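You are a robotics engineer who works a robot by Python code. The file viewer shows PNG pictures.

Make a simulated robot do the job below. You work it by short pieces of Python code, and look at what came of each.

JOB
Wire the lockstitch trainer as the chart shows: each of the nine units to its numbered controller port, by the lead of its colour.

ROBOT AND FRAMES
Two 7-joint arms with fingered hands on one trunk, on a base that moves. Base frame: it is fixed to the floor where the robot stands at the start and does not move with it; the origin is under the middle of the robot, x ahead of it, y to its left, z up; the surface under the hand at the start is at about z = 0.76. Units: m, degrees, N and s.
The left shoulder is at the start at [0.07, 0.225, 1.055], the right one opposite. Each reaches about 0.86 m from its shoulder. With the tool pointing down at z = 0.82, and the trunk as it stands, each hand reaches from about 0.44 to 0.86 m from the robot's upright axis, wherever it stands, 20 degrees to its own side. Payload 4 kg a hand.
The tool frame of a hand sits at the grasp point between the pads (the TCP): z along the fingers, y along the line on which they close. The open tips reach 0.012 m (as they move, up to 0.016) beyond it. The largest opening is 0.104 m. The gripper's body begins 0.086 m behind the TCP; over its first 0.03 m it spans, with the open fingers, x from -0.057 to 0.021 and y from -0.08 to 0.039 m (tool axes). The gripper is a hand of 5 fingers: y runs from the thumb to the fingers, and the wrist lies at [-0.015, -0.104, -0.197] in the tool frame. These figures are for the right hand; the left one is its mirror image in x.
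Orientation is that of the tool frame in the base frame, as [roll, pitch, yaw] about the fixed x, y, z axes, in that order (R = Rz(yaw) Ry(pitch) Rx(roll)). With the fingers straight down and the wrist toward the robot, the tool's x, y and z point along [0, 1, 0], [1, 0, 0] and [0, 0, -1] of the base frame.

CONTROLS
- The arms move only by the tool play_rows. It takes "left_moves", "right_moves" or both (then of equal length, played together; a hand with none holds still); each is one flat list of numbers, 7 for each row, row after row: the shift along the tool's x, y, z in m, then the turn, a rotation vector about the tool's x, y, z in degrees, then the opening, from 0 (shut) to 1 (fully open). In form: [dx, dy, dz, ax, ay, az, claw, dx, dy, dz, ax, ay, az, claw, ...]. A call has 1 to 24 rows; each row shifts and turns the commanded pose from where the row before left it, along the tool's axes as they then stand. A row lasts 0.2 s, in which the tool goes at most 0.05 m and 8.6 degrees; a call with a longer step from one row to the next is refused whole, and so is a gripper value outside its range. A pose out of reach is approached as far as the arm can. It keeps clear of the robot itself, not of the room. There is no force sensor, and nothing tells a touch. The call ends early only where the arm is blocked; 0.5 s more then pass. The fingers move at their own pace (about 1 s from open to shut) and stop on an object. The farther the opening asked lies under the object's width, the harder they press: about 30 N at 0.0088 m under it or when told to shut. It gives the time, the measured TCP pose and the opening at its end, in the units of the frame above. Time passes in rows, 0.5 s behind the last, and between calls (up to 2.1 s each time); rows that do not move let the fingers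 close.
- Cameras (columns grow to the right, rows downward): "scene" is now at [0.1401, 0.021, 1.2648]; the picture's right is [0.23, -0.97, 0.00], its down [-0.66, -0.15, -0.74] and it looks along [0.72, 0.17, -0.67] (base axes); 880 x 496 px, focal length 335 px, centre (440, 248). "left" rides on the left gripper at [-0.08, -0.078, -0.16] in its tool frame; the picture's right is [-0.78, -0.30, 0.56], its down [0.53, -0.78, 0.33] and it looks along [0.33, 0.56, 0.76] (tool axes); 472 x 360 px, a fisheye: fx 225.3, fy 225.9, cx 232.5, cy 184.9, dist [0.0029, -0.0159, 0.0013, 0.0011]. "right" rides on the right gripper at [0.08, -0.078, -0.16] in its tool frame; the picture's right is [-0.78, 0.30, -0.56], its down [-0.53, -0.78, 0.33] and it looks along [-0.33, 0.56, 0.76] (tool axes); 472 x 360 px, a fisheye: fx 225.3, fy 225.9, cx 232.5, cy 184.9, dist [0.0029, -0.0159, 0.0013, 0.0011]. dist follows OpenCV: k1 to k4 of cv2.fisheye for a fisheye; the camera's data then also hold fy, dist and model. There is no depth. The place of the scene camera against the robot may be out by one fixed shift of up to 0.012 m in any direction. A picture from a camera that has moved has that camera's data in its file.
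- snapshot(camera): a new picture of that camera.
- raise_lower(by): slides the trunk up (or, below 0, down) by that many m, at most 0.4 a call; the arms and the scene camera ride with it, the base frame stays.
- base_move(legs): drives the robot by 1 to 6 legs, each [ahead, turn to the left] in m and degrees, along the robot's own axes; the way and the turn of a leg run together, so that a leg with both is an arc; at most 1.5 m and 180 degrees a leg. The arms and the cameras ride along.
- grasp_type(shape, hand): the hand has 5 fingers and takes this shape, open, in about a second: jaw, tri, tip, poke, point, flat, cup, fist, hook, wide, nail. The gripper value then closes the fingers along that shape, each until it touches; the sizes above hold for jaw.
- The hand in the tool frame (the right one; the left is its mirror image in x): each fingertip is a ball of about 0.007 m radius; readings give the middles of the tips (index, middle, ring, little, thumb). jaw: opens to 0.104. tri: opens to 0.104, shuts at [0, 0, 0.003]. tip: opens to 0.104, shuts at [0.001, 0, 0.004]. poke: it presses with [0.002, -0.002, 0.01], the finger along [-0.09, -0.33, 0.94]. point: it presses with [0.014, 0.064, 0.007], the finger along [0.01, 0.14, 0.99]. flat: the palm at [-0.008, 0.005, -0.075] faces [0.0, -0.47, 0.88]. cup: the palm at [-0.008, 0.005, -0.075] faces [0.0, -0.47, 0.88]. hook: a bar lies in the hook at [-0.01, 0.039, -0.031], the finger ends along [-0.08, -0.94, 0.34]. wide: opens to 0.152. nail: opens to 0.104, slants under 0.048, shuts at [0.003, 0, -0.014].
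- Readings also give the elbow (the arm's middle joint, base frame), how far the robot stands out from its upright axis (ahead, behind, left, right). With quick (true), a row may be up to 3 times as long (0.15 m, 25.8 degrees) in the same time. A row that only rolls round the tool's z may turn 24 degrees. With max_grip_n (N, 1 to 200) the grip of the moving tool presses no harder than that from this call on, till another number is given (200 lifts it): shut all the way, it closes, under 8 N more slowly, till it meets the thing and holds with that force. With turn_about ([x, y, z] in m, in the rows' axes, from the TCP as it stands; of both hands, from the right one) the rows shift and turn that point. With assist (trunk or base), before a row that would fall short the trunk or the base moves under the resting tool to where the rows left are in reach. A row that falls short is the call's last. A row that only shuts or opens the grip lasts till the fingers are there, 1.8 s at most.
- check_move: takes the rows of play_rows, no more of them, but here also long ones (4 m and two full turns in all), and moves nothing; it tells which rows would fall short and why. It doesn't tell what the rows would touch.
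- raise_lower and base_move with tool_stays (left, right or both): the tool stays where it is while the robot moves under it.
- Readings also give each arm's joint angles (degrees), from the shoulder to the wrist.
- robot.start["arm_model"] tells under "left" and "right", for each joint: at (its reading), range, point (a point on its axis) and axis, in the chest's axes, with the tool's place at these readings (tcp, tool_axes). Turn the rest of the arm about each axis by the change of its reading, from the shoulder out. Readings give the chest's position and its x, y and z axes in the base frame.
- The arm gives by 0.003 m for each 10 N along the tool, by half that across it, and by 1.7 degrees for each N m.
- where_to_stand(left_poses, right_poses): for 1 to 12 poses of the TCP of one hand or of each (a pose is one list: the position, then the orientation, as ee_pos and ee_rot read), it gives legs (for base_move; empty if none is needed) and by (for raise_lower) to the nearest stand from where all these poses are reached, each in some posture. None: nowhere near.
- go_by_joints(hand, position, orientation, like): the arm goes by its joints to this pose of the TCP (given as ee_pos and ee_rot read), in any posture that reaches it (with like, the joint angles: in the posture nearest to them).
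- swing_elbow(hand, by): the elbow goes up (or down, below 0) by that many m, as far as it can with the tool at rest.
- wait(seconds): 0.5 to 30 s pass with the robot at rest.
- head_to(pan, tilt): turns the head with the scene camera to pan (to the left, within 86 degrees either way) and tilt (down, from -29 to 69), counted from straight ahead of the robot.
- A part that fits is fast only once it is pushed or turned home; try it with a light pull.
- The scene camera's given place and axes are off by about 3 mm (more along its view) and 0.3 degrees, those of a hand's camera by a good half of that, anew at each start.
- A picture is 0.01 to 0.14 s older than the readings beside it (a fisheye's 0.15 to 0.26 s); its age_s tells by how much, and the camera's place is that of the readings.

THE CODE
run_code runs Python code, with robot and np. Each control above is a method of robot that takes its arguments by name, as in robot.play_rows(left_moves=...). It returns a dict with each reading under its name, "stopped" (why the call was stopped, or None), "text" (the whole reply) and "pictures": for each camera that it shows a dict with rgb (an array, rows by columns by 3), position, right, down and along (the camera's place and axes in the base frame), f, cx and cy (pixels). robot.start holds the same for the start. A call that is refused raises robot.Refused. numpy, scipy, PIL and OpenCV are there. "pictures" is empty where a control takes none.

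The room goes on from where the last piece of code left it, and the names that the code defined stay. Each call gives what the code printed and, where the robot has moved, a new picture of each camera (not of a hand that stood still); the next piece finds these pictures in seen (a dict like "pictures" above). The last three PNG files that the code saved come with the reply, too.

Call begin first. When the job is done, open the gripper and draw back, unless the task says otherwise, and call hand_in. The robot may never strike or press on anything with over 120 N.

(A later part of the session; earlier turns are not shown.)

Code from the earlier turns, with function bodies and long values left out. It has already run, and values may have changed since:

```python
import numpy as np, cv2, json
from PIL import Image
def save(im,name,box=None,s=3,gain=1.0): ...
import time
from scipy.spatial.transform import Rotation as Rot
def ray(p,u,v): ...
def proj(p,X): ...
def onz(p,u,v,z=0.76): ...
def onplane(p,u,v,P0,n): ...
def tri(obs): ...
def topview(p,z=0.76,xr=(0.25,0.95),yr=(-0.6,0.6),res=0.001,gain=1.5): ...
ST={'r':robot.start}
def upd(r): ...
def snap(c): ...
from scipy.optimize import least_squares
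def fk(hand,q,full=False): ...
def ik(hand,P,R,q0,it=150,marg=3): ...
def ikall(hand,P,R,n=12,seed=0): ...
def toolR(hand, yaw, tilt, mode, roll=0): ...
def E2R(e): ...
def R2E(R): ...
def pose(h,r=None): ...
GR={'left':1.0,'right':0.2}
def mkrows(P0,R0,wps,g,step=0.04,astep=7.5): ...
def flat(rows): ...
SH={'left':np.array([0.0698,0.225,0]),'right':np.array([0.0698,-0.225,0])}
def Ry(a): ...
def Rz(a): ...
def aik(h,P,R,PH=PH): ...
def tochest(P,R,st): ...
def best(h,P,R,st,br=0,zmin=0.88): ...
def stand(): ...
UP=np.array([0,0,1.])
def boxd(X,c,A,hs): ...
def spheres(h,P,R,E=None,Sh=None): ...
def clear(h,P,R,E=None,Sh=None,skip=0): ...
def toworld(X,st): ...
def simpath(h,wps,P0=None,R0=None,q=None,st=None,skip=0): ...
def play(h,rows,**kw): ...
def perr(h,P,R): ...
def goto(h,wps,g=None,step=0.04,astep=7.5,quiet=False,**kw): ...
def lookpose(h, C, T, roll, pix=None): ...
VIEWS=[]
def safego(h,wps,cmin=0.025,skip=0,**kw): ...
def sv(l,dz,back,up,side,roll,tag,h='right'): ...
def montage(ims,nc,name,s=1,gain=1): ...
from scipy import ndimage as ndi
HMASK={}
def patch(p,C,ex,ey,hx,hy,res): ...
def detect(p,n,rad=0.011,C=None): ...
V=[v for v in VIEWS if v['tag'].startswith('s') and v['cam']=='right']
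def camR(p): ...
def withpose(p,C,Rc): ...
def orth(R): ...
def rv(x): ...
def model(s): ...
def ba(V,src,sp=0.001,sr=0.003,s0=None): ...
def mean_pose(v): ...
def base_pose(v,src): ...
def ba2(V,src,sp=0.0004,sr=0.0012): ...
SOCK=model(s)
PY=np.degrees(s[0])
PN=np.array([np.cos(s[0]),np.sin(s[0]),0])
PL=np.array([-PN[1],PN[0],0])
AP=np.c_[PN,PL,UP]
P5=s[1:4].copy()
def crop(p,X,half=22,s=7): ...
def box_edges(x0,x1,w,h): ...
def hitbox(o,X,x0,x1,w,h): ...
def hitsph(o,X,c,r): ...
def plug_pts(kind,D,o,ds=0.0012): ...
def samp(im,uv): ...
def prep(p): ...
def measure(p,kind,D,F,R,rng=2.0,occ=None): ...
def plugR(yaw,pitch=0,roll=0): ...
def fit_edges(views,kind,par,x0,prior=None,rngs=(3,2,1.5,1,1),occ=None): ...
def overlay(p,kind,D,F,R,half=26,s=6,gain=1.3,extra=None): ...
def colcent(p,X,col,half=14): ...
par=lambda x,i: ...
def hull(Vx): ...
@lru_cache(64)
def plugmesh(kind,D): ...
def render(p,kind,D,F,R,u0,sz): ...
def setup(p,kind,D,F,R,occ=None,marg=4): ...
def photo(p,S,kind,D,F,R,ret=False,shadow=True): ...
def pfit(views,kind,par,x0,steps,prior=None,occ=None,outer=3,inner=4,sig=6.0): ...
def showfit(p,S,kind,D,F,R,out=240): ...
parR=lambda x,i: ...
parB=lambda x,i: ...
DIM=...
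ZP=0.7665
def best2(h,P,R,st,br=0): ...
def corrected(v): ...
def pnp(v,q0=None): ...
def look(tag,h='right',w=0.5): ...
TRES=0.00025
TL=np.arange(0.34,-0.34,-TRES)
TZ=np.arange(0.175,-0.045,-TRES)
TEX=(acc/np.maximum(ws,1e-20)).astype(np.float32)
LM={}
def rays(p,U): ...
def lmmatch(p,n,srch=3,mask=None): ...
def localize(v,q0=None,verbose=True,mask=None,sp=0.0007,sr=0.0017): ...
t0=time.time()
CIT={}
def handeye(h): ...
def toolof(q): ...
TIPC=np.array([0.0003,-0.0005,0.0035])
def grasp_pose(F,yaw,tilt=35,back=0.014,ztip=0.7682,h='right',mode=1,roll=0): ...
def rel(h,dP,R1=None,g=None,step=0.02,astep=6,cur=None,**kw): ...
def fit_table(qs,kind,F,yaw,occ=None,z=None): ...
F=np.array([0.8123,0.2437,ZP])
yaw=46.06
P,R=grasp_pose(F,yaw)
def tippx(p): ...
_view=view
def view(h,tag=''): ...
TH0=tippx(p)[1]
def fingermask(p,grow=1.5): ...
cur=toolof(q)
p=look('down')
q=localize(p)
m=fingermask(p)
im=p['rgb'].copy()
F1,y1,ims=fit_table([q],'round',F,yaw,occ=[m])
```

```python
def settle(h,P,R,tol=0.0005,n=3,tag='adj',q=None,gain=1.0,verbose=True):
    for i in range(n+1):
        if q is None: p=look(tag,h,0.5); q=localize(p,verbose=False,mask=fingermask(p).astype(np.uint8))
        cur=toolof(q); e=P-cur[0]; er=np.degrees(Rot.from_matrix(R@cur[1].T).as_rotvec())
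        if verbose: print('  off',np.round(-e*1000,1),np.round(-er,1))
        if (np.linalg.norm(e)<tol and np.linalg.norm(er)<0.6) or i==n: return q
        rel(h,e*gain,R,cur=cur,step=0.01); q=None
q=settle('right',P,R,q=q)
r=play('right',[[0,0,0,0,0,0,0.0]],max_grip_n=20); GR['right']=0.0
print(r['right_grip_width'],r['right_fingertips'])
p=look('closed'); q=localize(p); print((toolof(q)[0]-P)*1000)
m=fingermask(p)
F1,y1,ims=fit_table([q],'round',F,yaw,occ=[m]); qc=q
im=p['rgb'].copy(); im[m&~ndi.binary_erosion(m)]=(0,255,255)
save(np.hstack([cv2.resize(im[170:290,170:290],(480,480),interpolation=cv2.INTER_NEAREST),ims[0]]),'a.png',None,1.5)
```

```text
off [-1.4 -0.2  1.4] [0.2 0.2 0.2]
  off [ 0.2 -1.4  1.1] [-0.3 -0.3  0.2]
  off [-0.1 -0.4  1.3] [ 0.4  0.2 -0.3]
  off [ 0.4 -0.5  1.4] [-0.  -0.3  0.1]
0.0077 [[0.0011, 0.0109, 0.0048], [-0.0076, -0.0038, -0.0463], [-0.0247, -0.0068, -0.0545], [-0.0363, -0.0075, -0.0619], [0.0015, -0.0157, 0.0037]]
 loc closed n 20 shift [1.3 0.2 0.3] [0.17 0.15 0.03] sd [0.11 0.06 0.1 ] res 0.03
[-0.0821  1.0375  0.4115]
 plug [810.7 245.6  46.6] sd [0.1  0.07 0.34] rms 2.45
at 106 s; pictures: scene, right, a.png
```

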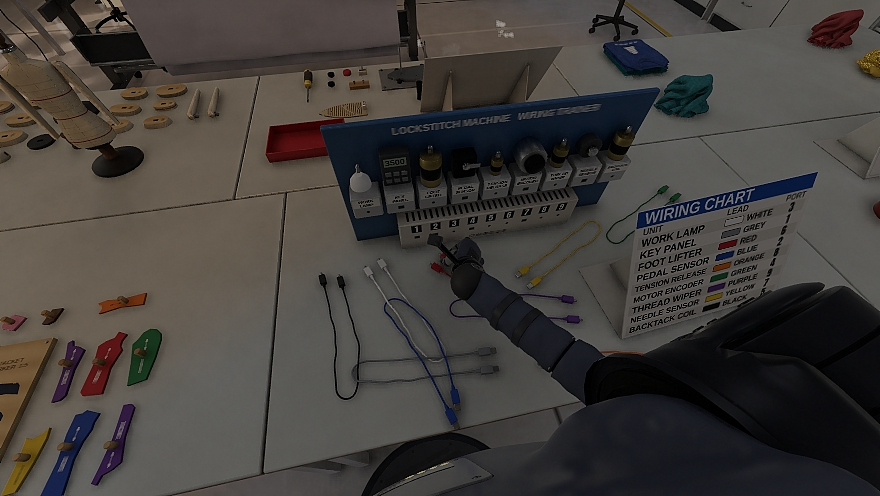

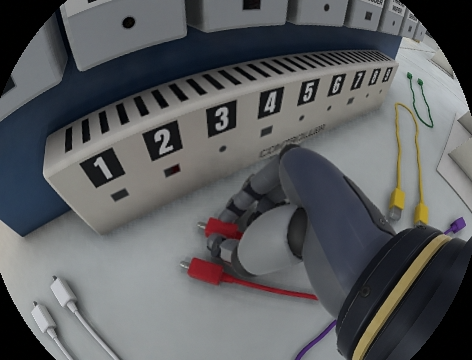

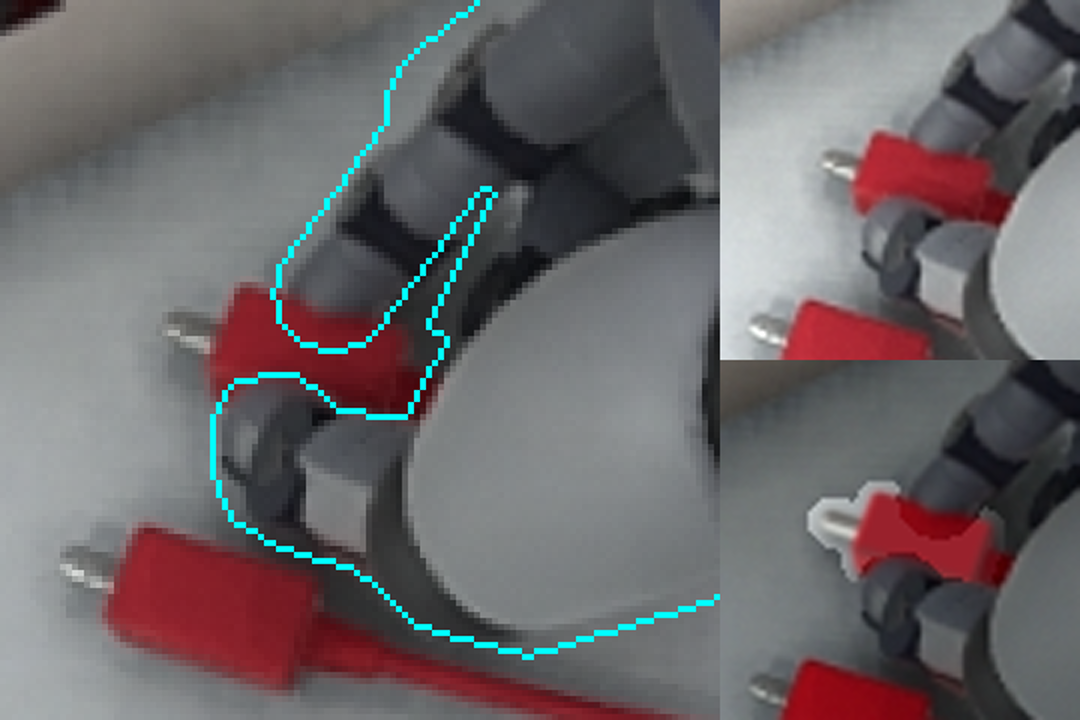

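```python
def thumbmask(p,grow=1.0):
    ui,ut=tippx(p); m=np.zeros((360*4,472*4),np.uint8)
    th=np.array([(430,700),(440,662),(490,648),(535,672),(560,690),(590,690),(640,590),(720,520),(850,475),(1050,500),(1050,800),(900,780),(690,865),(600,850),(550,810),(480,790),(448,770),(430,730)])/5+[119.6,109.6]
    wgt=np.clip((300-th[:,0])/75,0,1)[:,None]; th=th+(ut-TH0)*wgt
    cv2.fillPoly(m,[(th*4+1.5).astype(np.int32)],1)
    cv2.fillPoly(m,[(np.array([(270,215),(290,200),(280,142),(310,142),(400,215),(472,215),(472,360),(330,360),(325,300),(295,270)])*4).astype(np.int32)],1)
    return cv2.dilate(m,cv2.getStructuringElement(cv2.MORPH_ELLIPSE,(int(grow*8)+1,)*2))[2::4,2::4]>0
def intool(p):
    t,Rc=CIT[p['cam']]; return withpose(p,t,Rc)
def fit_hand(p,kind,Ft,Rt,sp=(1.5,1.5,0.7),sr=(2,5,4)):
    """plug pose in the tool frame; priors in the plug's axes: shift (x,y,z) mm about the pinch, turn (roll,pitch,yaw) deg"""
    q=intool(p); piv=np.array([-0.014,0,0.002])
    def par(x,i):
        R=Rt@rv(np.radians(x[3:])); return DIM[kind],Ft+Rt@(piv+x[:3]/1000)-R@piv,R
    sg=np.r_[sp,sr]
    x,sd,rms,Ss=pfit([q],kind,par,np.zeros(6),[.2,.2,.4,1,1,.6],prior=lambda x:x/sg,occ=[thumbmask(p)])
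    print(' in hand d',np.round(x,1),'sd',np.round(sd,1),'rms',rms)
    D,F,R=par(x,0); return F,R,showfit(q,Ss[0],kind,D,F,R)
pc=VIEWS[-1]; Pt,Rt_=toolof(qc)
F1,y1,ims=fit_table([qc],'round',F,yaw,occ=[thumbmask(pc)])
Ft=Rt_.T@(F1-Pt); Rt=Rt_.T@plugR(y1); print(Ft*1000)
a=fit_hand(pc,'round',Ft,Rt)
rel('right',UP*0.035,step=0.008)
p=look('lift'); q=localize(p); print((toolof(q)[0]-P)*1000,ST['r']['right_grip_width'],p['tips'][0],p['tips'][4])
b=fit_hand(p,'round',Ft,Rt)
save(np.hstack([ims[0],a[2],b[2]]),'a.png',None,1.8)
```

```text
plug [810.7 245.6  45.8] sd [0.1  0.07 0.29] rms 2.34
[10.1749 -2.1275 13.0471]
 in hand d [ 0.1 -0.  -0.2  0.6  4.4 -1.6] sd [0.2 0.3 0.6 1.3 0.9 0.5] rms 2.37
 loc lift n 29 shift [ 0.8 -0.7  0.7] [0.07 0.17 0.05] sd [0.06 0.05 0.06] res 0.04
[ 0.6306  1.0689 32.4911] 0.0091 [0.0017, 0.0098, 0.0037] [0.0011, -0.0135, 0.0033]
 in hand d [ 0.3 -0.9 -0.4 -0.9  0.2  2. ] sd [0.1 0.3 0.6 1.3 1.1 0.5] rms 2.28
at 108 s; pictures: scene, right, a.png
```

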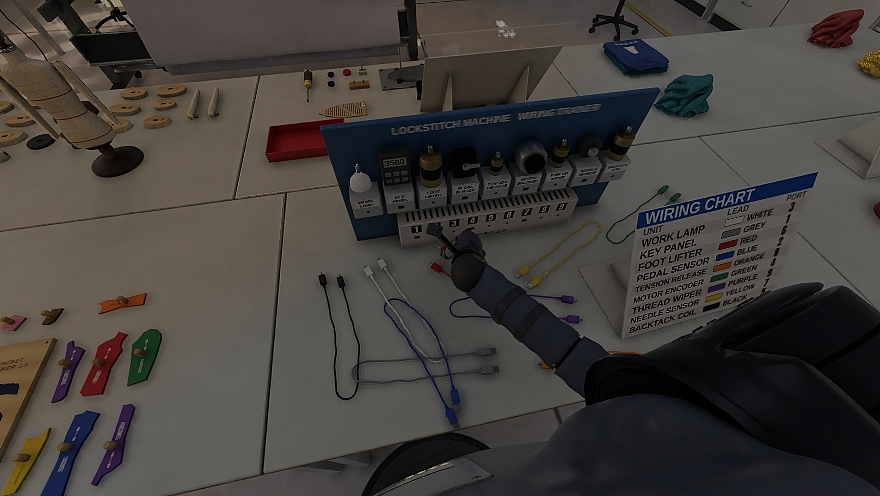

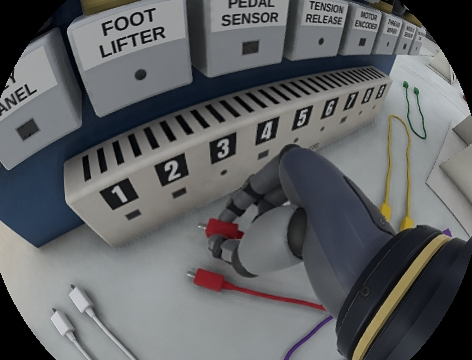

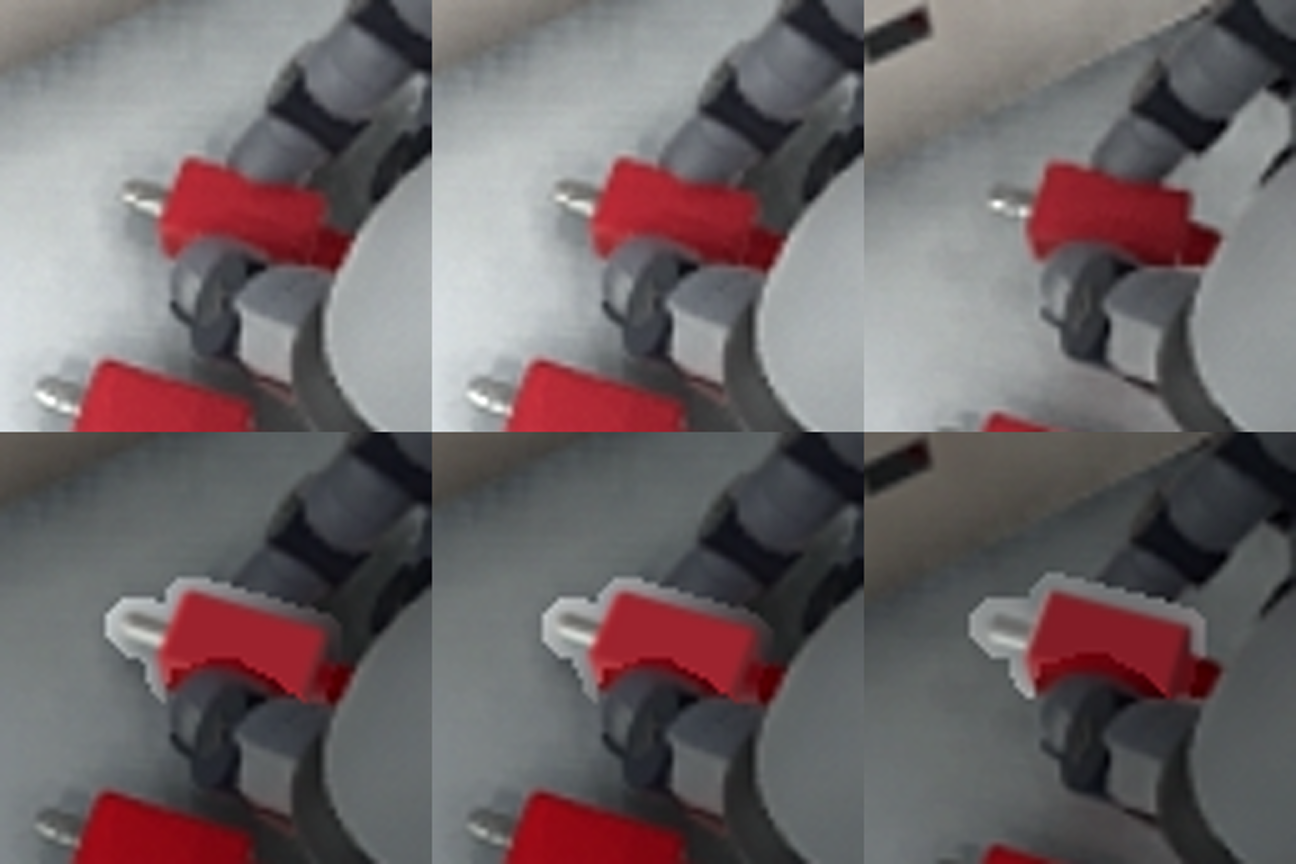

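```python
HOLD=dict(kind='round',F=b[0],R=b[1])
def sock_pose(n,gap,off=(0,0),roll=0,ang=(0,0)):
    """tool pose with the nose tip 'gap' in front of the face of socket n"""
    NL=DIM[HOLD['kind']][3]/1000; Rp=plugR(PY+ang[0],ang[1],roll); tip=SOCK[n]-PN*gap+PL*off[0]+UP*off[1]
    R=Rp@HOLD['R'].T; return tip-Rp[:,0]*NL-R@HOLD['F'],R
def plugstate(q,n):
    P,R=toolof(q); Rp=R@HOLD['R']; tip=P+R@HOLD['F']+Rp[:,0]*DIM[HOLD['kind']][3]/1000
    e=AP.T@(tip-SOCK[n])*1000; a=Rot.from_matrix(AP.T@Rp).as_euler('ZYX',degrees=True)
    print(' tip in/left/up',np.round(e,1),'yaw/pitch/roll',np.round(a,1)); return e,a
def axisview(p,q,n,s=6,box=(165,185,265,265),gain=1.3):
    x0,y0,x1,y1=box; im=np.clip(cv2.resize(p['rgb'][y0:y1,x0:x1],None,fx=s,fy=s,interpolation=cv2.INTER_CUBIC)*gain,0,255).astype(np.uint8)
    for u in proj(q,SOCK[n]-PN*np.arange(0,0.06,0.005)[:,None]): cv2.circle(im,tuple(np.round((u-[x0,y0]+0.5)*s-0.5).astype(int).tolist()),1,(0,255,0),-1)
    return im
P1,R1=sock_pose('p6',0.05); P2,R2=sock_pose('p6',0.015)
r=safego('right',[(P1+UP*0.01,R1),(P2,R2)],cmin=0.012,step=0.025)
p=look('pre'); q=localize(p,mask=fingermask(p).astype(np.uint8))
c=fit_hand(p,'round',HOLD['F'],HOLD['R'],sp=(1,0.7,0.4),sr=(1.5,3,3)); HOLD.update(F=c[0],R=c[1]); plugstate(q,'p6')
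save(np.hstack([axisview(p,q,'p6'),c[2]]),'a.png',None,1.5)
```

```text
right err mm [0.  0.5 0.7] deg [-0.1  0.1 -0. ] q [4, 13, -2, 88, -33, -75, 125] w 0.0091
 loc pre n 20 shift [ 0.2 -1.2  0.8] [ 0.05  0.08 -0.03] sd [0.07 0.05 0.05] res 0.14
 in hand d [ 0.7 -0.2 -0.   0.5 -1.1 -1.9] sd [0.1 0.2 0.3 1.1 1.  0.5] rms 2.54
 tip in/left/up [-14.6  -0.9   0. ] yaw/pitch/roll [-2.  -0.9  0.4]
at 111 s; pictures: scene, right, a.png
```

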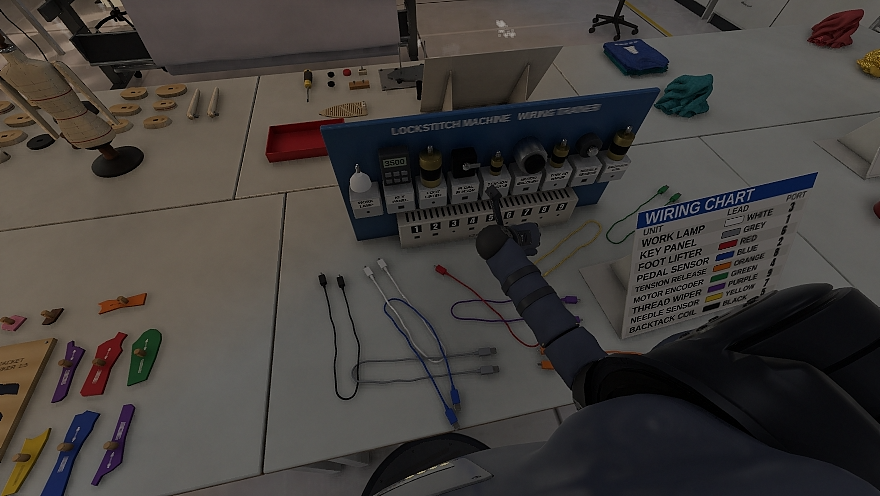

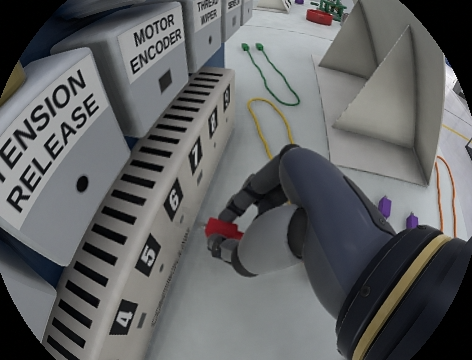

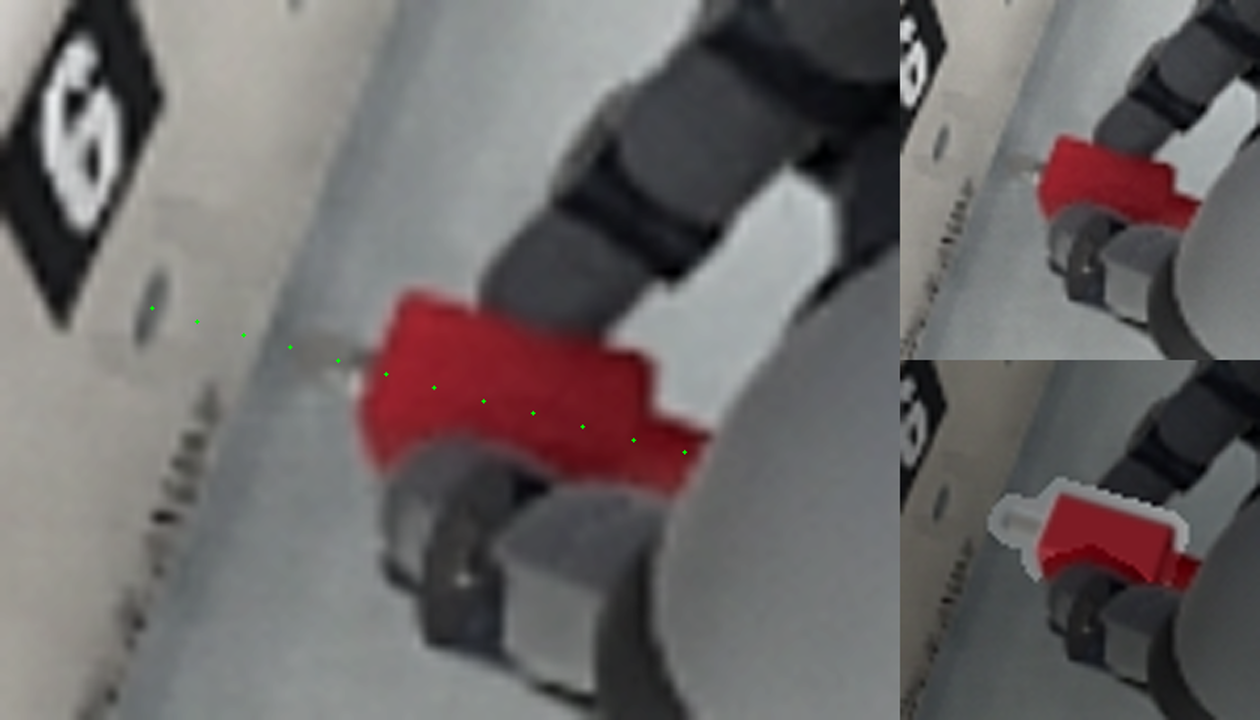

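```python
def meas(n,tag='m',refit=True,upd_hold=False,w=0.5):
    p=look(tag,'right',w); q=localize(p,verbose=False,mask=fingermask(p).astype(np.uint8))
    old=dict(HOLD); im=None
    if refit:
        c=fit_hand(p,HOLD['kind'],HOLD['F'],HOLD['R'],sp=(1.5,0.7,0.4),sr=(1.5,3,3)); HOLD.update(F=c[0],R=c[1])
    e,a=plugstate(q,n)
    if not upd_hold: HOLD.update(old)
    return p,q,e,a
q=settle('right',*sock_pose('p6',0.003),q=q,tol=0.0004)
ims=[]
p,q,e,a=meas('p6'); ims.append(axisview(p,q,'p6',4))
for k in range(3):
    rel('right',PN*0.003,step=0.0015)
    p,q,e,a=meas('p6',w=0); ims.append(axisview(p,q,'p6',4)); plugstate(q,'p6')
    if e[0]<-3+3*(k+1)-2.5: break
montage(ims,4,'a.png')
```

```text
off [-11.7  -1.   -0.4] [ 0.5 -0.9 -2. ]
  off [-0.1 -0.9  0.6] [ 0.1  0.2 -0.1]
  off [-0.3 -0.7 -0.6] [ 0.1  0.2 -0.1]
  off [0.1 0.5 0.5] [-0.  -0.3  0.4]
 in hand d [ 0.1  0.  -0.1  0.  -0.4  0.1] sd [0.1 0.2 0.4 1.3 1.3 0.6] rms 2.38
 tip in/left/up [-2.7  0.8  0.7] yaw/pitch/roll [ 0.4 -0.7  0. ]
 in hand d [ 0.  -0.1 -0.1  0.6 -0.3 -0.2] sd [0.1 0.2 0.4 1.1 1.  0.5] rms 2.56
 tip in/left/up [-1.1  0.4  0.6] yaw/pitch/roll [ 0.1 -0.6  0.6]
 tip in/left/up [-1.1  0.5  0.5] yaw/pitch/roll [ 0.3 -0.3 -0. ]
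 in hand d [-0.   0.  -0.1  0.5 -0.3 -0.1] sd [0.1 0.2 0.4 1.2 1.2 0.6] rms 2.36
 tip in/left/up [ 1.4  1.4 -0.1] yaw/pitch/roll [ 0.2 -0.6  0.5]
 tip in/left/up [ 1.4  1.4 -0.1] yaw/pitch/roll [ 0.3 -0.3 -0. ]
 in hand d [-0.8 -0.3 -0.1  1.4  0.2 -0.7] sd [0.1 0.2 0.4 1.1 1.1 0.6] rms 2.51
 tip in/left/up [ 3.3 -0.7  0.3] yaw/pitch/roll [-0.5  0.   1.3]
 tip in/left/up [ 4.2 -0.1  0.6] yaw/pitch/roll [ 0.2 -0.3 -0. ]
at 118 s; pictures: scene, right, a.png
```

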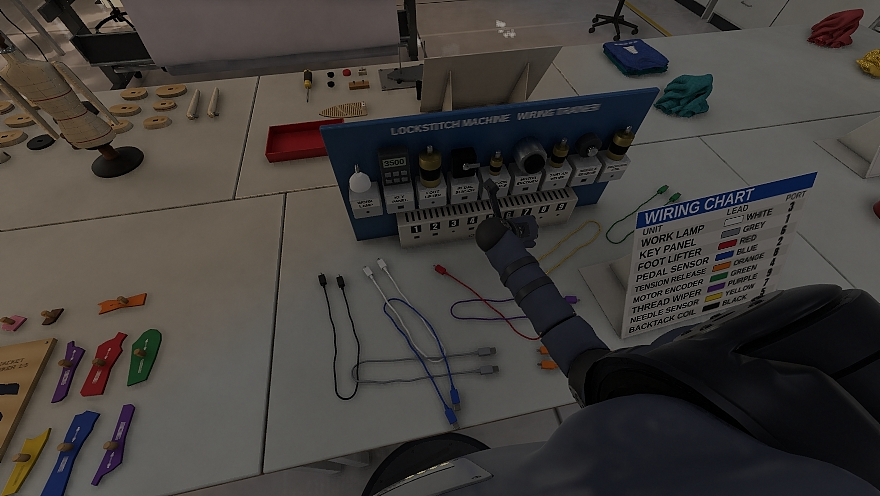

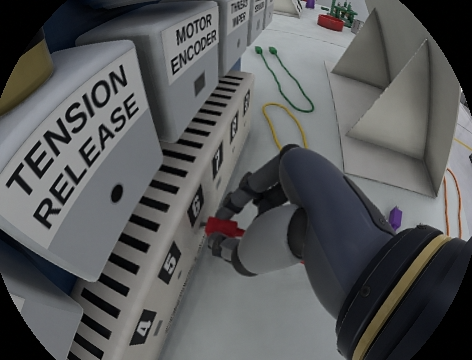

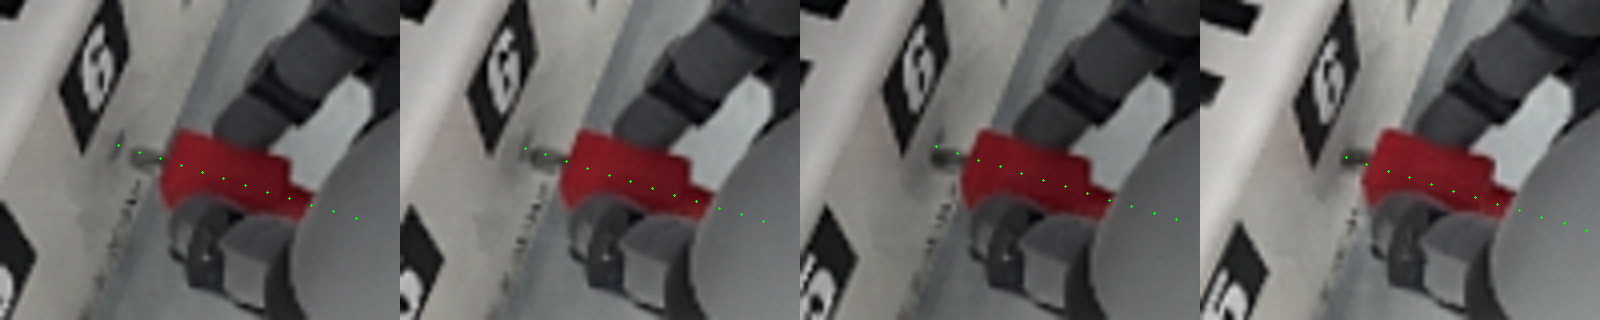

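```python
ims=[]
for k in range(3):
    rel('right',PN*0.003,step=0.0015)
    p,q,e,a=meas('p6',w=0.5); ims.append(axisview(p,q,'p6',4)); plugstate(q,'p6')
    if e[0]>9: break
montage(ims,4,'a.png')
```

```text
in hand d [-0.8 -1.1  0.2 -1.5 -0.   1.1] sd [0.1 0.2 0.4 1.2 1.  0.5] rms 2.77
 tip in/left/up [ 4.9 -1.1  0.9] yaw/pitch/roll [ 1.2 -0.2 -1.6]
 tip in/left/up [ 5.7 -0.4  0.7] yaw/pitch/roll [ 0.2 -0.2 -0.1]
 in hand d [-1.1 -0.5  0.6 -1.4 -5.7  4.2] sd [0.1 0.2 0.4 1.3 1.1 0.5] rms 2.67
 tip in/left/up [6.4 0.9 4.1] yaw/pitch/roll [ 4.5 -5.8 -1.7]
 tip in/left/up [ 7.4 -0.4  1.2] yaw/pitch/roll [ 0.2 -0.1 -0.1]
 in hand d [-1.1 -0.8  0.  -0.6  1.1 -0.7] sd [0.1 0.2 0.4 1.3 1.2 0.6] rms 2.48
 tip in/left/up [ 9.3 -1.4 -0.2] yaw/pitch/roll [-0.5  1.  -0.7]
 tip in/left/up [10.4 -0.3  0.3] yaw/pitch/roll [ 0.2 -0.1 -0.1]
at 122 s; pictures: scene, right, a.png
```

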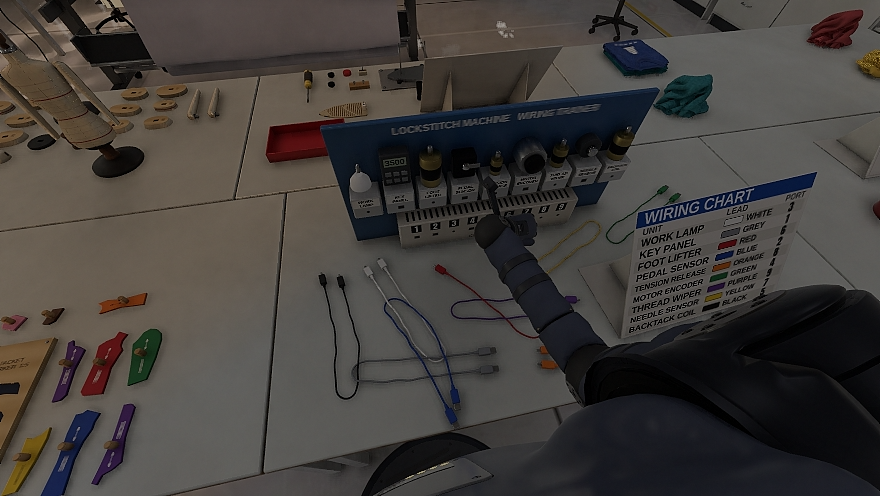

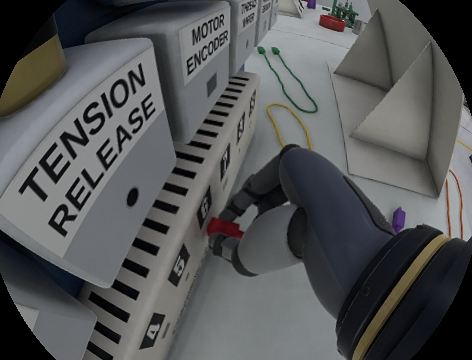

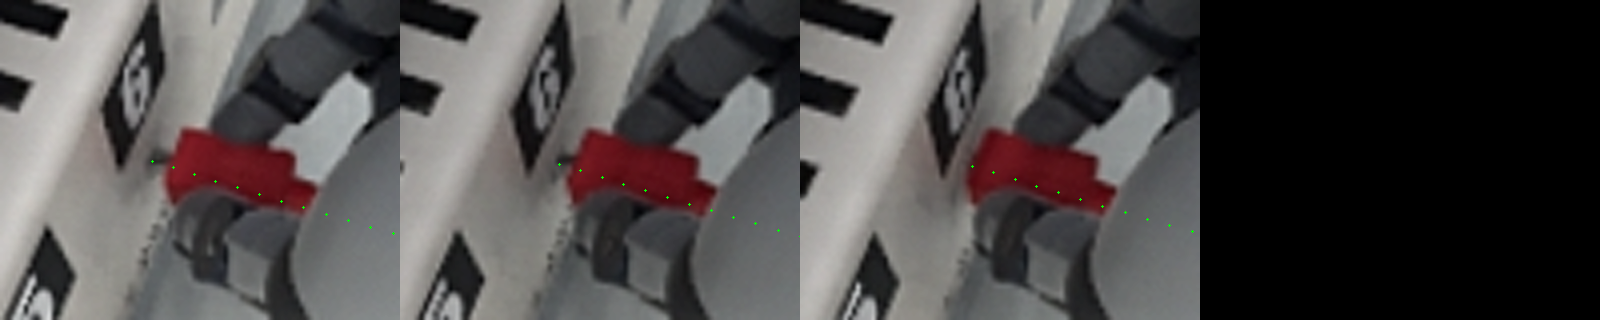

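```python
ims=[]
for dlt in (0.002,-0.003,-0.003,-0.002):
    rel('right',PN*dlt,step=0.0015)
    print(dlt); p,q,e,a=meas('p6',w=0.5); ims.append(axisview(p,q,'p6',4)); plugstate(q,'p6')
    if e[0]<8: break
montage(ims,4,'a.png')
```

```text
0.002
 in hand d [-1.  -0.7  0.2 -0.6  0.7  0.4] sd [0.1 0.2 0.4 1.3 1.2 0.6] rms 2.35
 tip in/left/up [10.4 -0.8  0.5] yaw/pitch/roll [ 0.6  0.5 -0.7]
 tip in/left/up [11.5 -0.3  0.6] yaw/pitch/roll [ 0.2 -0.1 -0.1]
-0.003
 in hand d [-0.4 -0.9  0.2 -1.8 -0.3 -0.4] sd [0.1 0.2 0.4 1.2 1.2 0.6] rms 2.39
 tip in/left/up [10.6 -0.9  1. ] yaw/pitch/roll [-0.2 -0.5 -1.9]
 tip in/left/up [11.   0.2  0.7] yaw/pitch/roll [ 0.2 -0.2 -0.1]
-0.003
 in hand d [ 0.5 -0.4  0.2 -0.4 -0.8 -3. ] sd [0.1 0.2 0.4 1.2 1.2 0.6] rms 2.51
 tip in/left/up [10.7 -1.5  0.3] yaw/pitch/roll [-2.7 -1.  -0.4]
 tip in/left/up [10.2  0.2 -0.2] yaw/pitch/roll [ 0.3 -0.3 -0. ]
-0.002
 in hand d [ 1.  -0.2  0.2 -1.  -1.2 -3.8] sd [0.1 0.2 0.4 1.2 1.  0.5] rms 2.58
 tip in/left/up [10.5 -1.3  0.7] yaw/pitch/roll [-3.4 -1.6 -0.9]
 tip in/left/up [ 9.5  0.5 -0.1] yaw/pitch/roll [ 0.4 -0.3 -0. ]
at 127 s; pictures: scene, a.png
```

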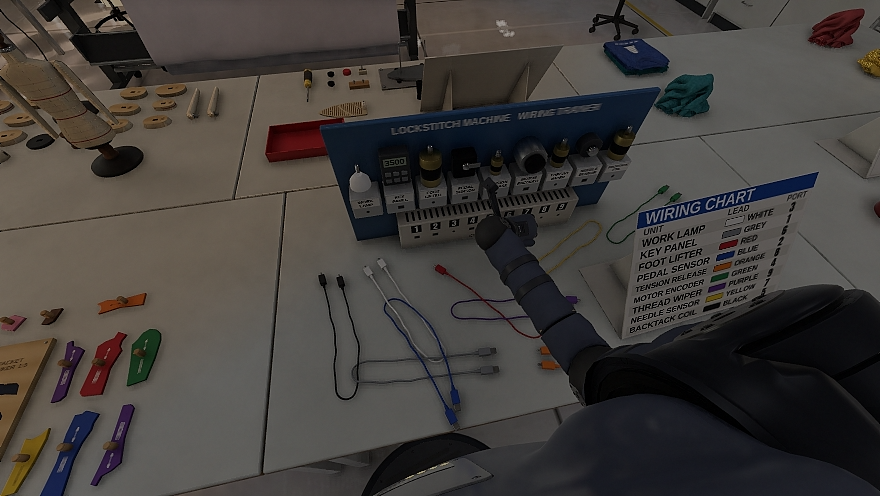

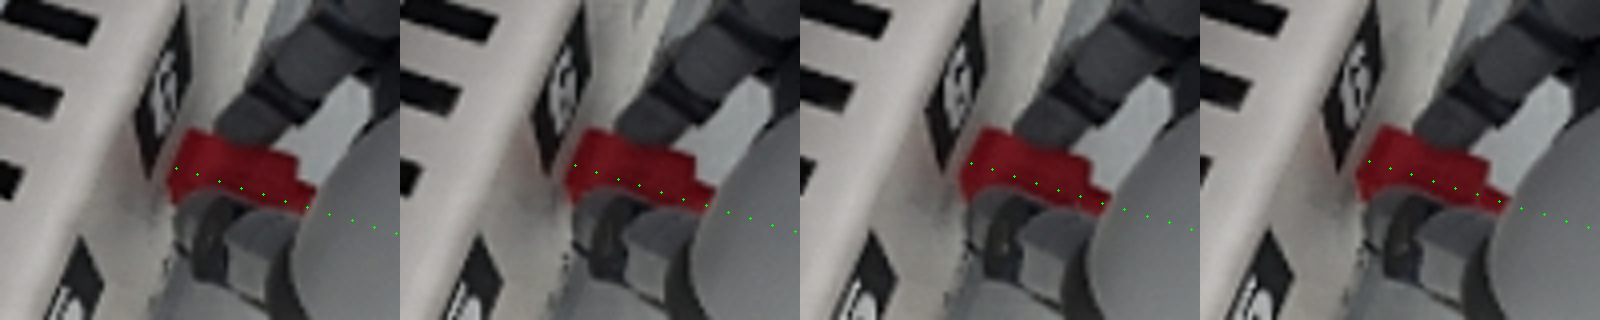

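```python
rel('right',PN*0.001)
play('right',[[0,0,0,0,0,0,0.24]]); GR['right']=0.24
rel('right',-PN*0.012+UP*0.02,step=0.01)
rel('right',-PN*0.05+UP*0.01+PL*0.0,step=0.025)
p=look('after'); q=localize(p,mask=fingermask(p).astype(np.uint8))
def fit_sock(qs,n,kind,occ=None):
    par=lambda x,i:(DIM[kind],SOCK[n]+AP@x[:3]/1000,plugR(PY+x[3],x[4],x[5]))
    x,sd,rms,Ss=pfit(qs,kind,par,np.zeros(6),[.2,.2,.2,.6,.6,1],occ=occ,prior=lambda x:x/[4,1,0.3,2,2,3])
    print(' seated',n,'body front in/left/up',np.round(x[:3],1),'ang',np.round(x[3:],1),'rms',rms); return x,[showfit(p,S,kind,*par(x,0)) for p,S in zip(qs,Ss)]
x,ims=fit_sock([q],'p6','round',[fingermask(p)])
save(np.hstack([cv2.resize(p['rgb'][130:290,110:270],(480,480),interpolation=cv2.INTER_CUBIC),ims[0]]),'a.png',None,1.5,1.2)
```

```text
loc after n 23 shift [ 1.1 -0.3 -0.1] [-0.01  0.12 -0.09] sd [0.09 0.07 0.06] res 0.07
 seated p6 body front in/left/up [-0.4  0.4 -0.2] ang [-2.  -0.   5.3] rms 2.18
at 131 s; pictures: scene, right, a.png
```

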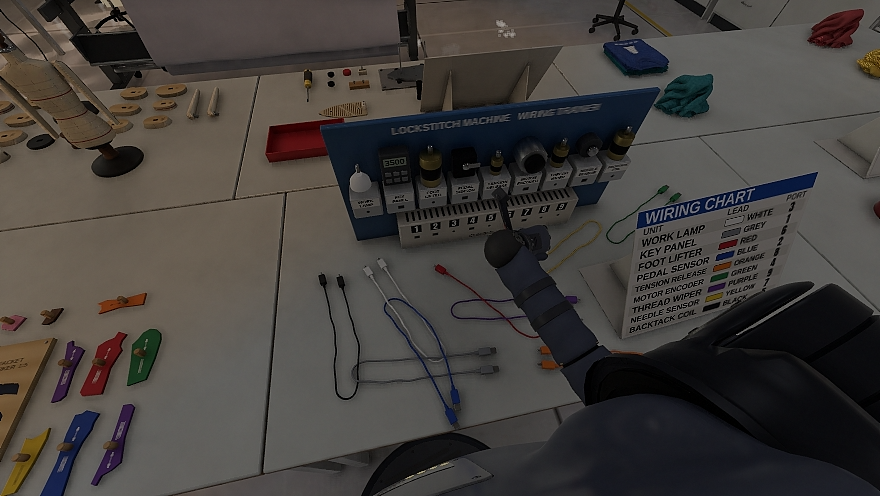

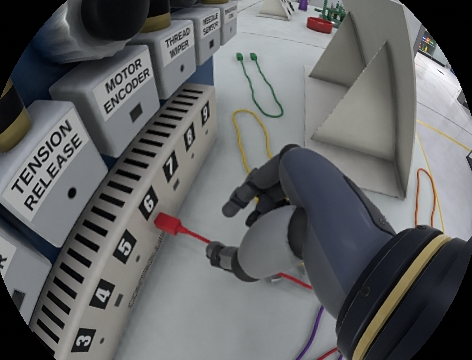

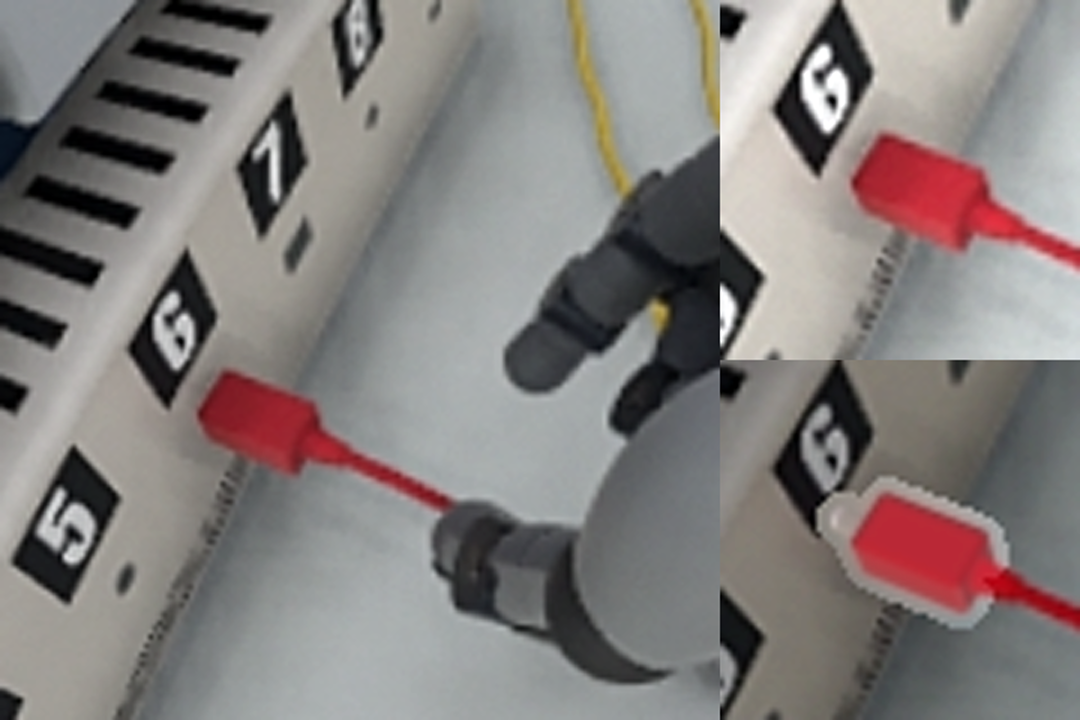

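```python
def chk(h,wps):
    P0,R0=pose(h); rows=[]
    for P1,R1 in wps:
        rows.append(list(R0.T@(P1-P0))+list(np.degrees(Rot.from_matrix(R0.T@R1).as_rotvec()))+[GR[h]]); P0,R0=P1,R1
    t=robot.check_move(**{h+'_moves':flat(rows)})['text']; print('check:',t.split('fingertips at')[0][:600])
qa=VIEWS[-1]['loc']; top=[v for v in VIEWS if v['tag']=='top1'][0]['loc']
F,yaw,ims=fit_table([top,V[8]['ref'],V[5]['ref']],'round',np.array([0.6415,-0.045,ZP]),-100); montage(ims,3,'a.png')
P,R=grasp_pose(F,yaw,ztip=0.769)
wps=[(np.array([0.72,0.05,0.88]),toolR('right',-20,35,1)),(np.array([0.66,0.03,0.87]),toolR('right',-60,35,1)),(P+UP*0.05-plugR(yaw)[:,0]*0.03,R),(P,R)]
print(simpath('right',wps,skip=9)); chk('right',wps)
```

```text
plug [ 644.4  -49.6 -107.8] sd [0.13 0.16 0.34] rms 1.06
{'ok': np.False_, 'margin': -8, 'jump': 17, 'clear': (0.018, 'units', 12), 'q': array([ 45.,  -6.,  86.,  55., -92., -96., 180.])}
check: right hand would fall short: row 3, 4 (row 3: the arm would meet the robot's body; short by 0.06 m and 47.0 degrees; another posture of the arm reaches the last pose; with assist the robot looks for a place from which the rows are in reach)
right
at 131 s; pictures: scene, a.png
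```

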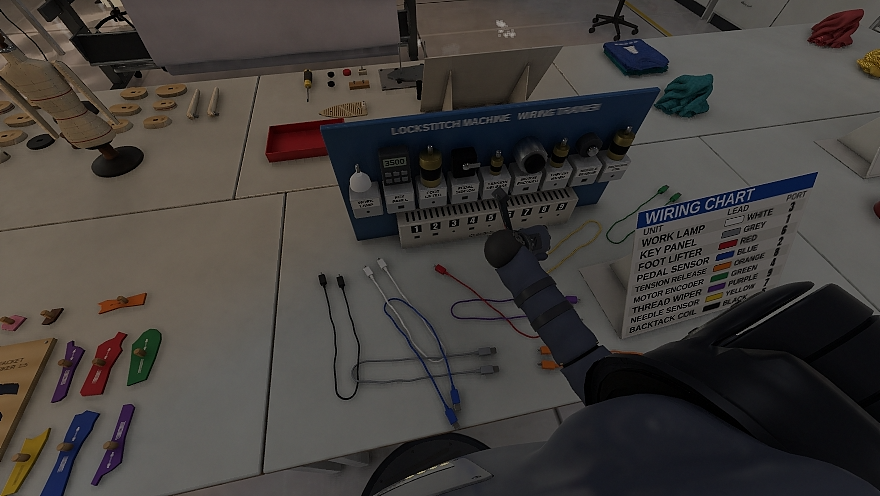

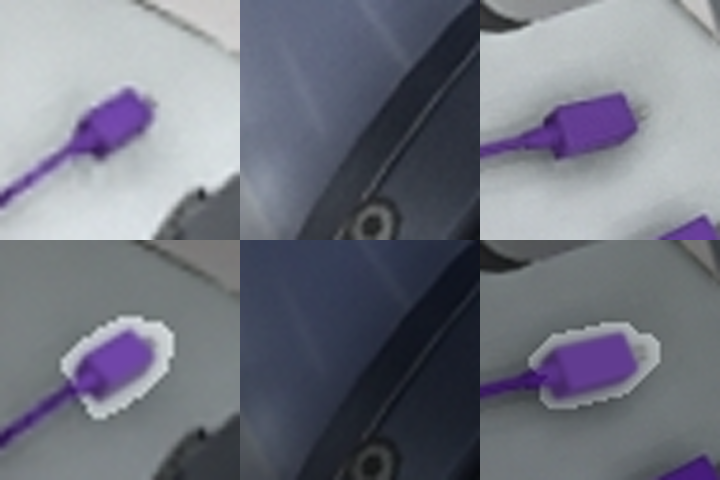

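```python
Fp,yp=F.copy(),yaw
for tilt in (0,15,25):
    P,R=grasp_pose(Fp,yp,tilt,ztip=0.769,mode=-1)
    P2,R2=grasp_pose(np.array([0.70,0.10,ZP]),-20,tilt,ztip=0.769,mode=-1)
    wps=[(np.array([0.70,0.06,0.87]),toolR('right',35,20,1)),(P+UP*0.05,R),(P,R),(P+UP*0.03,R),(P2+UP*0.03,R2),(P2,R2)]
    print(tilt,simpath('right',wps[:3],skip=9),simpath('right',wps,skip=9)); chk('right',wps)
```

```text
0 {'ok': np.True_, 'margin': 21, 'jump': 6, 'clear': (0.011, 'chart', 10), 'q': array([-37.,  50.,  -1., 108.,   2., -47.,  75.])} {'ok': np.True_, 'margin': 21, 'jump': 25, 'clear': (0.011, 'chart', 10), 'q': array([ 10.,  66., -49.,  91.,  98., -28., -58.])}
check: every row is in reach
right 
15 {'ok': np.True_, 'margin': 21, 'jump': 6, 'clear': (0.029, 'chart', 9), 'q': array([-28.,  40.,  -3., 108.,  -7., -65.,  60.])} {'ok': np.True_, 'margin': 21, 'jump': 18, 'clear': (0.029, 'chart', 9), 'q': array([ 18.,  71., -69., 100.,  36., -10.,  -1.])}
check: every row is in reach
right 
25 {'ok': np.True_, 'margin': 21, 'jump': 6, 'clear': (0.043, 'chart', 9), 'q': array([-20.,  46., -17., 106., -10., -77.,  65.])} {'ok': np.True_, 'margin': 21, 'jump': 12, 'clear': (0.043, 'chart', 9), 'q': array([  4.,  68., -56., 103.,  -6., -16.,  28.])}
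check: every row is in reach
right
at 131 s; pictures: scene
```

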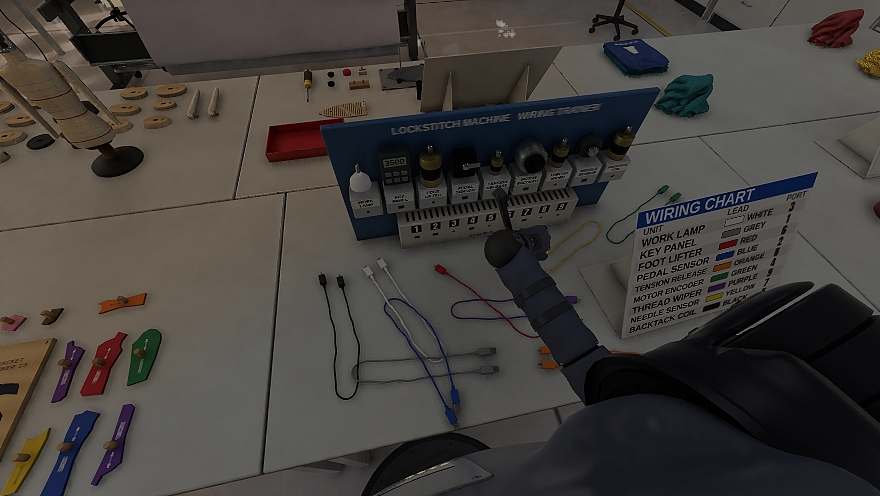

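```python
def nowclear(h='right',skip=9):
    return clear(h,*pose(h),np.array(ST['r'][h+'_elbow']),toworld(SH[h],stand()),skip)
def travel(wps,h='right',g=None,cmin=0.012,skip=9,step=0.035,chunk=6,astep=7.5):
    s=simpath(h,wps,skip=skip)
    if not s['ok'] or s['clear'][0]<cmin: raise RuntimeError('path: %s'%s)
    if g is not None: GR[h]=g
    rows=mkrows(*pose(h),wps,GR[h],step,astep); cm=(9,)
    for i in range(0,len(rows),chunk):
        r=play(h,rows[i:i+chunk]); c=nowclear(h,skip); cm=min(cm,c,key=lambda a:a[0])
        if r['stopped'] or 'fall' in r['text'] or 'short' in r['text']: print(r['text'][:400]); raise RuntimeError('stopped')
        if c[0]<0.006: raise RuntimeError('close: %s'%(c,))
    e=perr(h,*wps[-1]); print(' travel err',np.round(e[0],1),np.round(e[1],1),'q',np.round(r[h+'_joint angles']).astype(int).tolist(),'clear',cm)
    if np.linalg.norm(e[0])>8: raise RuntimeError('off target')
def ortho(qs,C,half=(0.06,0.06),res=0.00025,z=0.768,gain=1.3,grid=0.02):
    xs=np.arange(C[0]+half[0],C[0]-half[0],-res); ys=np.arange(C[1]+half[1],C[1]-half[1],-res)
    G=np.stack(np.broadcast_arrays(xs[:,None],ys[None,:],z),-1); acc=np.zeros(G.shape); ws=np.zeros(G.shape[:2])
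    for p in qs:
        uv=proj(p,G).astype(np.float32); im=cv2.remap(p['rgb'],uv[...,0],uv[...,1],cv2.INTER_CUBIC).astype(float)
        ok=cv2.remap(1-HMASK[p['cam']],uv[...,0],uv[...,1],cv2.INTER_NEAREST); D=G-p['position']; d=np.linalg.norm(D,axis=-1)
        w=(ok+1e-9)*(np.abs(D[...,2])/d/d)**6*(D@p['along']>0); acc+=im*w[...,None]; ws+=w
    im=np.clip(acc/np.maximum(ws,1e-30)[...,None]*gain,0,255).astype(np.uint8)
    for x in np.arange(np.ceil(xs[-1]/grid)*grid,xs[0],grid):
        i=int((xs[0]-x)/res); cv2.putText(im,'%d'%round(x*1000),(0,i+4),0,0.4,(0,0,255),1)
        for y in np.arange(np.ceil(ys[-1]/grid)*grid,ys[0],grid): cv2.circle(im,(int((ys[0]-y)/res),i),1,(0,0,255),-1)
    for y in np.arange(np.ceil(ys[-1]/grid)*grid,ys[0],grid): cv2.putText(im,'%d'%round(y*1000),(int((ys[0]-y)/res)-12,10),0,0.4,(0,0,255),1)
    return im
P,R=grasp_pose(Fp,yp,25,ztip=0.769,mode=-1)
travel([(np.array([0.70,0.06,0.87]),toolR('right',35,20,1)),(P+UP*0.035+plugR(yp)[:,0]*0.0+[0.02,0.02,0],R)],g=0.27)
p=look('hov'); q=localize(p,mask=fingermask(p).astype(np.uint8))
Image.fromarray(ortho([q],[0.68,0.05],(0.2,0.25),0.0006,grid=0.05)).save('a.png')
```

```text
travel err [-1.7 -0.1 -2.1] [ 0.1 -0.   0.1] q [-15, 48, -18, 110, -6, -83, 63] clear (0.071, 'chart', 9)
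 loc hov n 13 shift [ 0.9  0.5 -0.3] [ 0.05  0.06 -0.11] sd [0.24 0.18 0.28] res 0.05
at 136 s; pictures: scene, right, a.png
```

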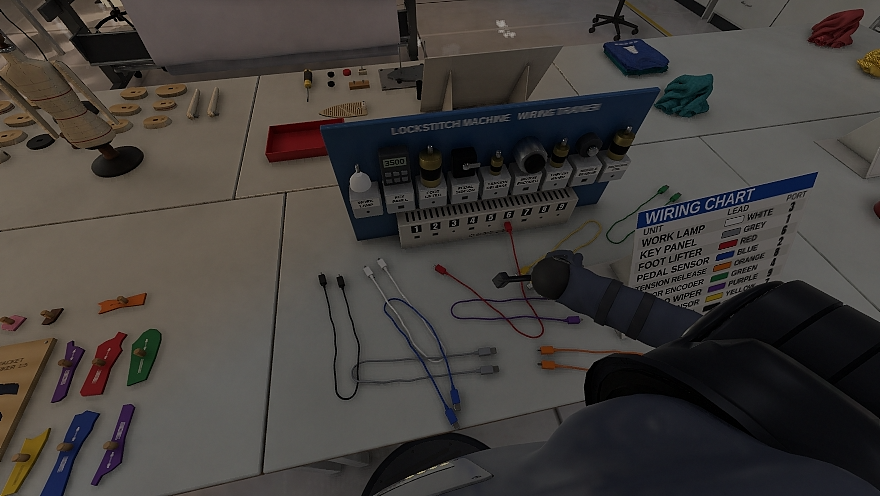

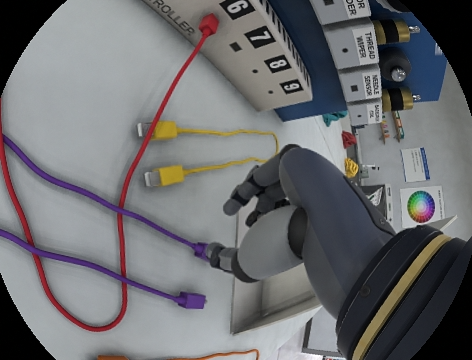

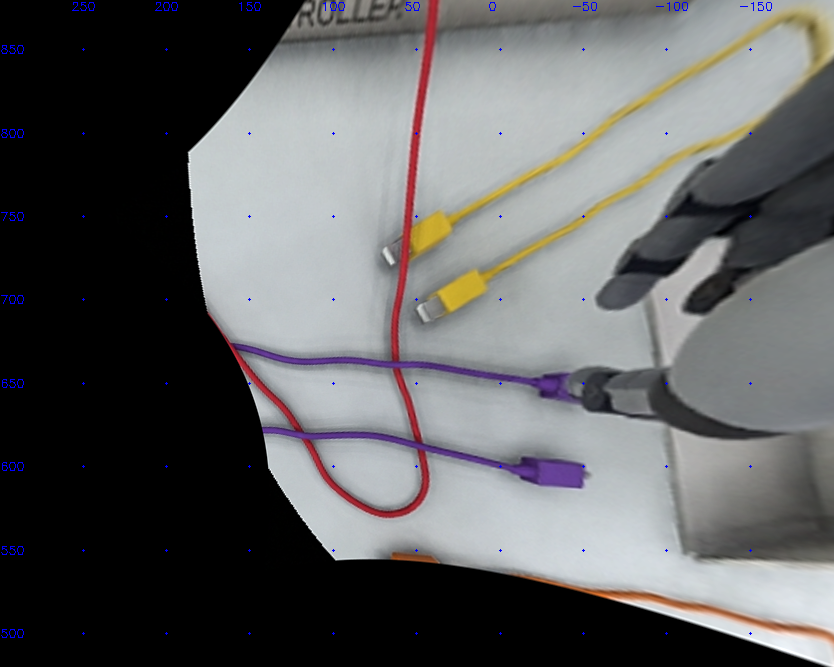

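```python
def here(tag='h'):
    p=look(tag); q=localize(p,verbose=False,mask=fingermask(p).astype(np.uint8)); return p,q
def moveto(P,R,q=None,step=0.012,g=None):
    cur=toolof(q) if q is not None else pose('right')
    return rel('right',P-cur[0],R,cur=cur,step=step,g=g)
def shut(n=20):
    r=play('right',[[0,0,0,0,0,0,0.0]],max_grip_n=n); GR['right']=0.0; ft=np.array(r['right_fingertips'])
    print(' shut w',r['right_grip_width'],'tips',ft[0],ft[4]); return ft[0,1]-ft[4,1]
def opn(g=0.25):
    play('right',[[0,0,0,0,0,0,g]]); GR['right']=g
def handcrop(p,s=4,box=(165,180,275,290),gain=1.3):
    x0,y0,x1,y1=box; return np.clip(cv2.resize(p['rgb'][y0:y1,x0:x1],None,fx=s,fy=s,interpolation=cv2.INTER_CUBIC)*gain,0,255).astype(np.uint8)
moveto(P+UP*0.018,R,q); p,q=here(); ims=[handcrop(p)]
moveto(P,R,q,0.006); p,q=here(); ims.append(handcrop(p)); print((toolof(q)[0]-P)*1000)
d=shut(12); p,q=here(); ims.append(handcrop(p))
if d>0.019:
    P2,R2=grasp_pose(np.array([0.735,0.125,ZP]),-25,25,ztip=0.769,mode=-1)
    travel([(P+UP*0.03,R),(P2+UP*0.03,R2)],step=0.02)
    p,q=here(); ims.append(handcrop(p))
montage(ims,4,'a.png',0.8)
```

```text
[ 0.3558 -0.2745 -0.3101]
 shut w 0.0186 tips [0.0002 0.0165 0.0043] [ 0.0004 -0.0171  0.0028]
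 travel err [-0.1  2.2 -1.1] [ 0.1  0.3 -0. ] q [6, 64, -49, 106, 12, -25, 12] clear (0.093, 'chart', 16)
at 145 s; pictures: scene, right, a.png
```

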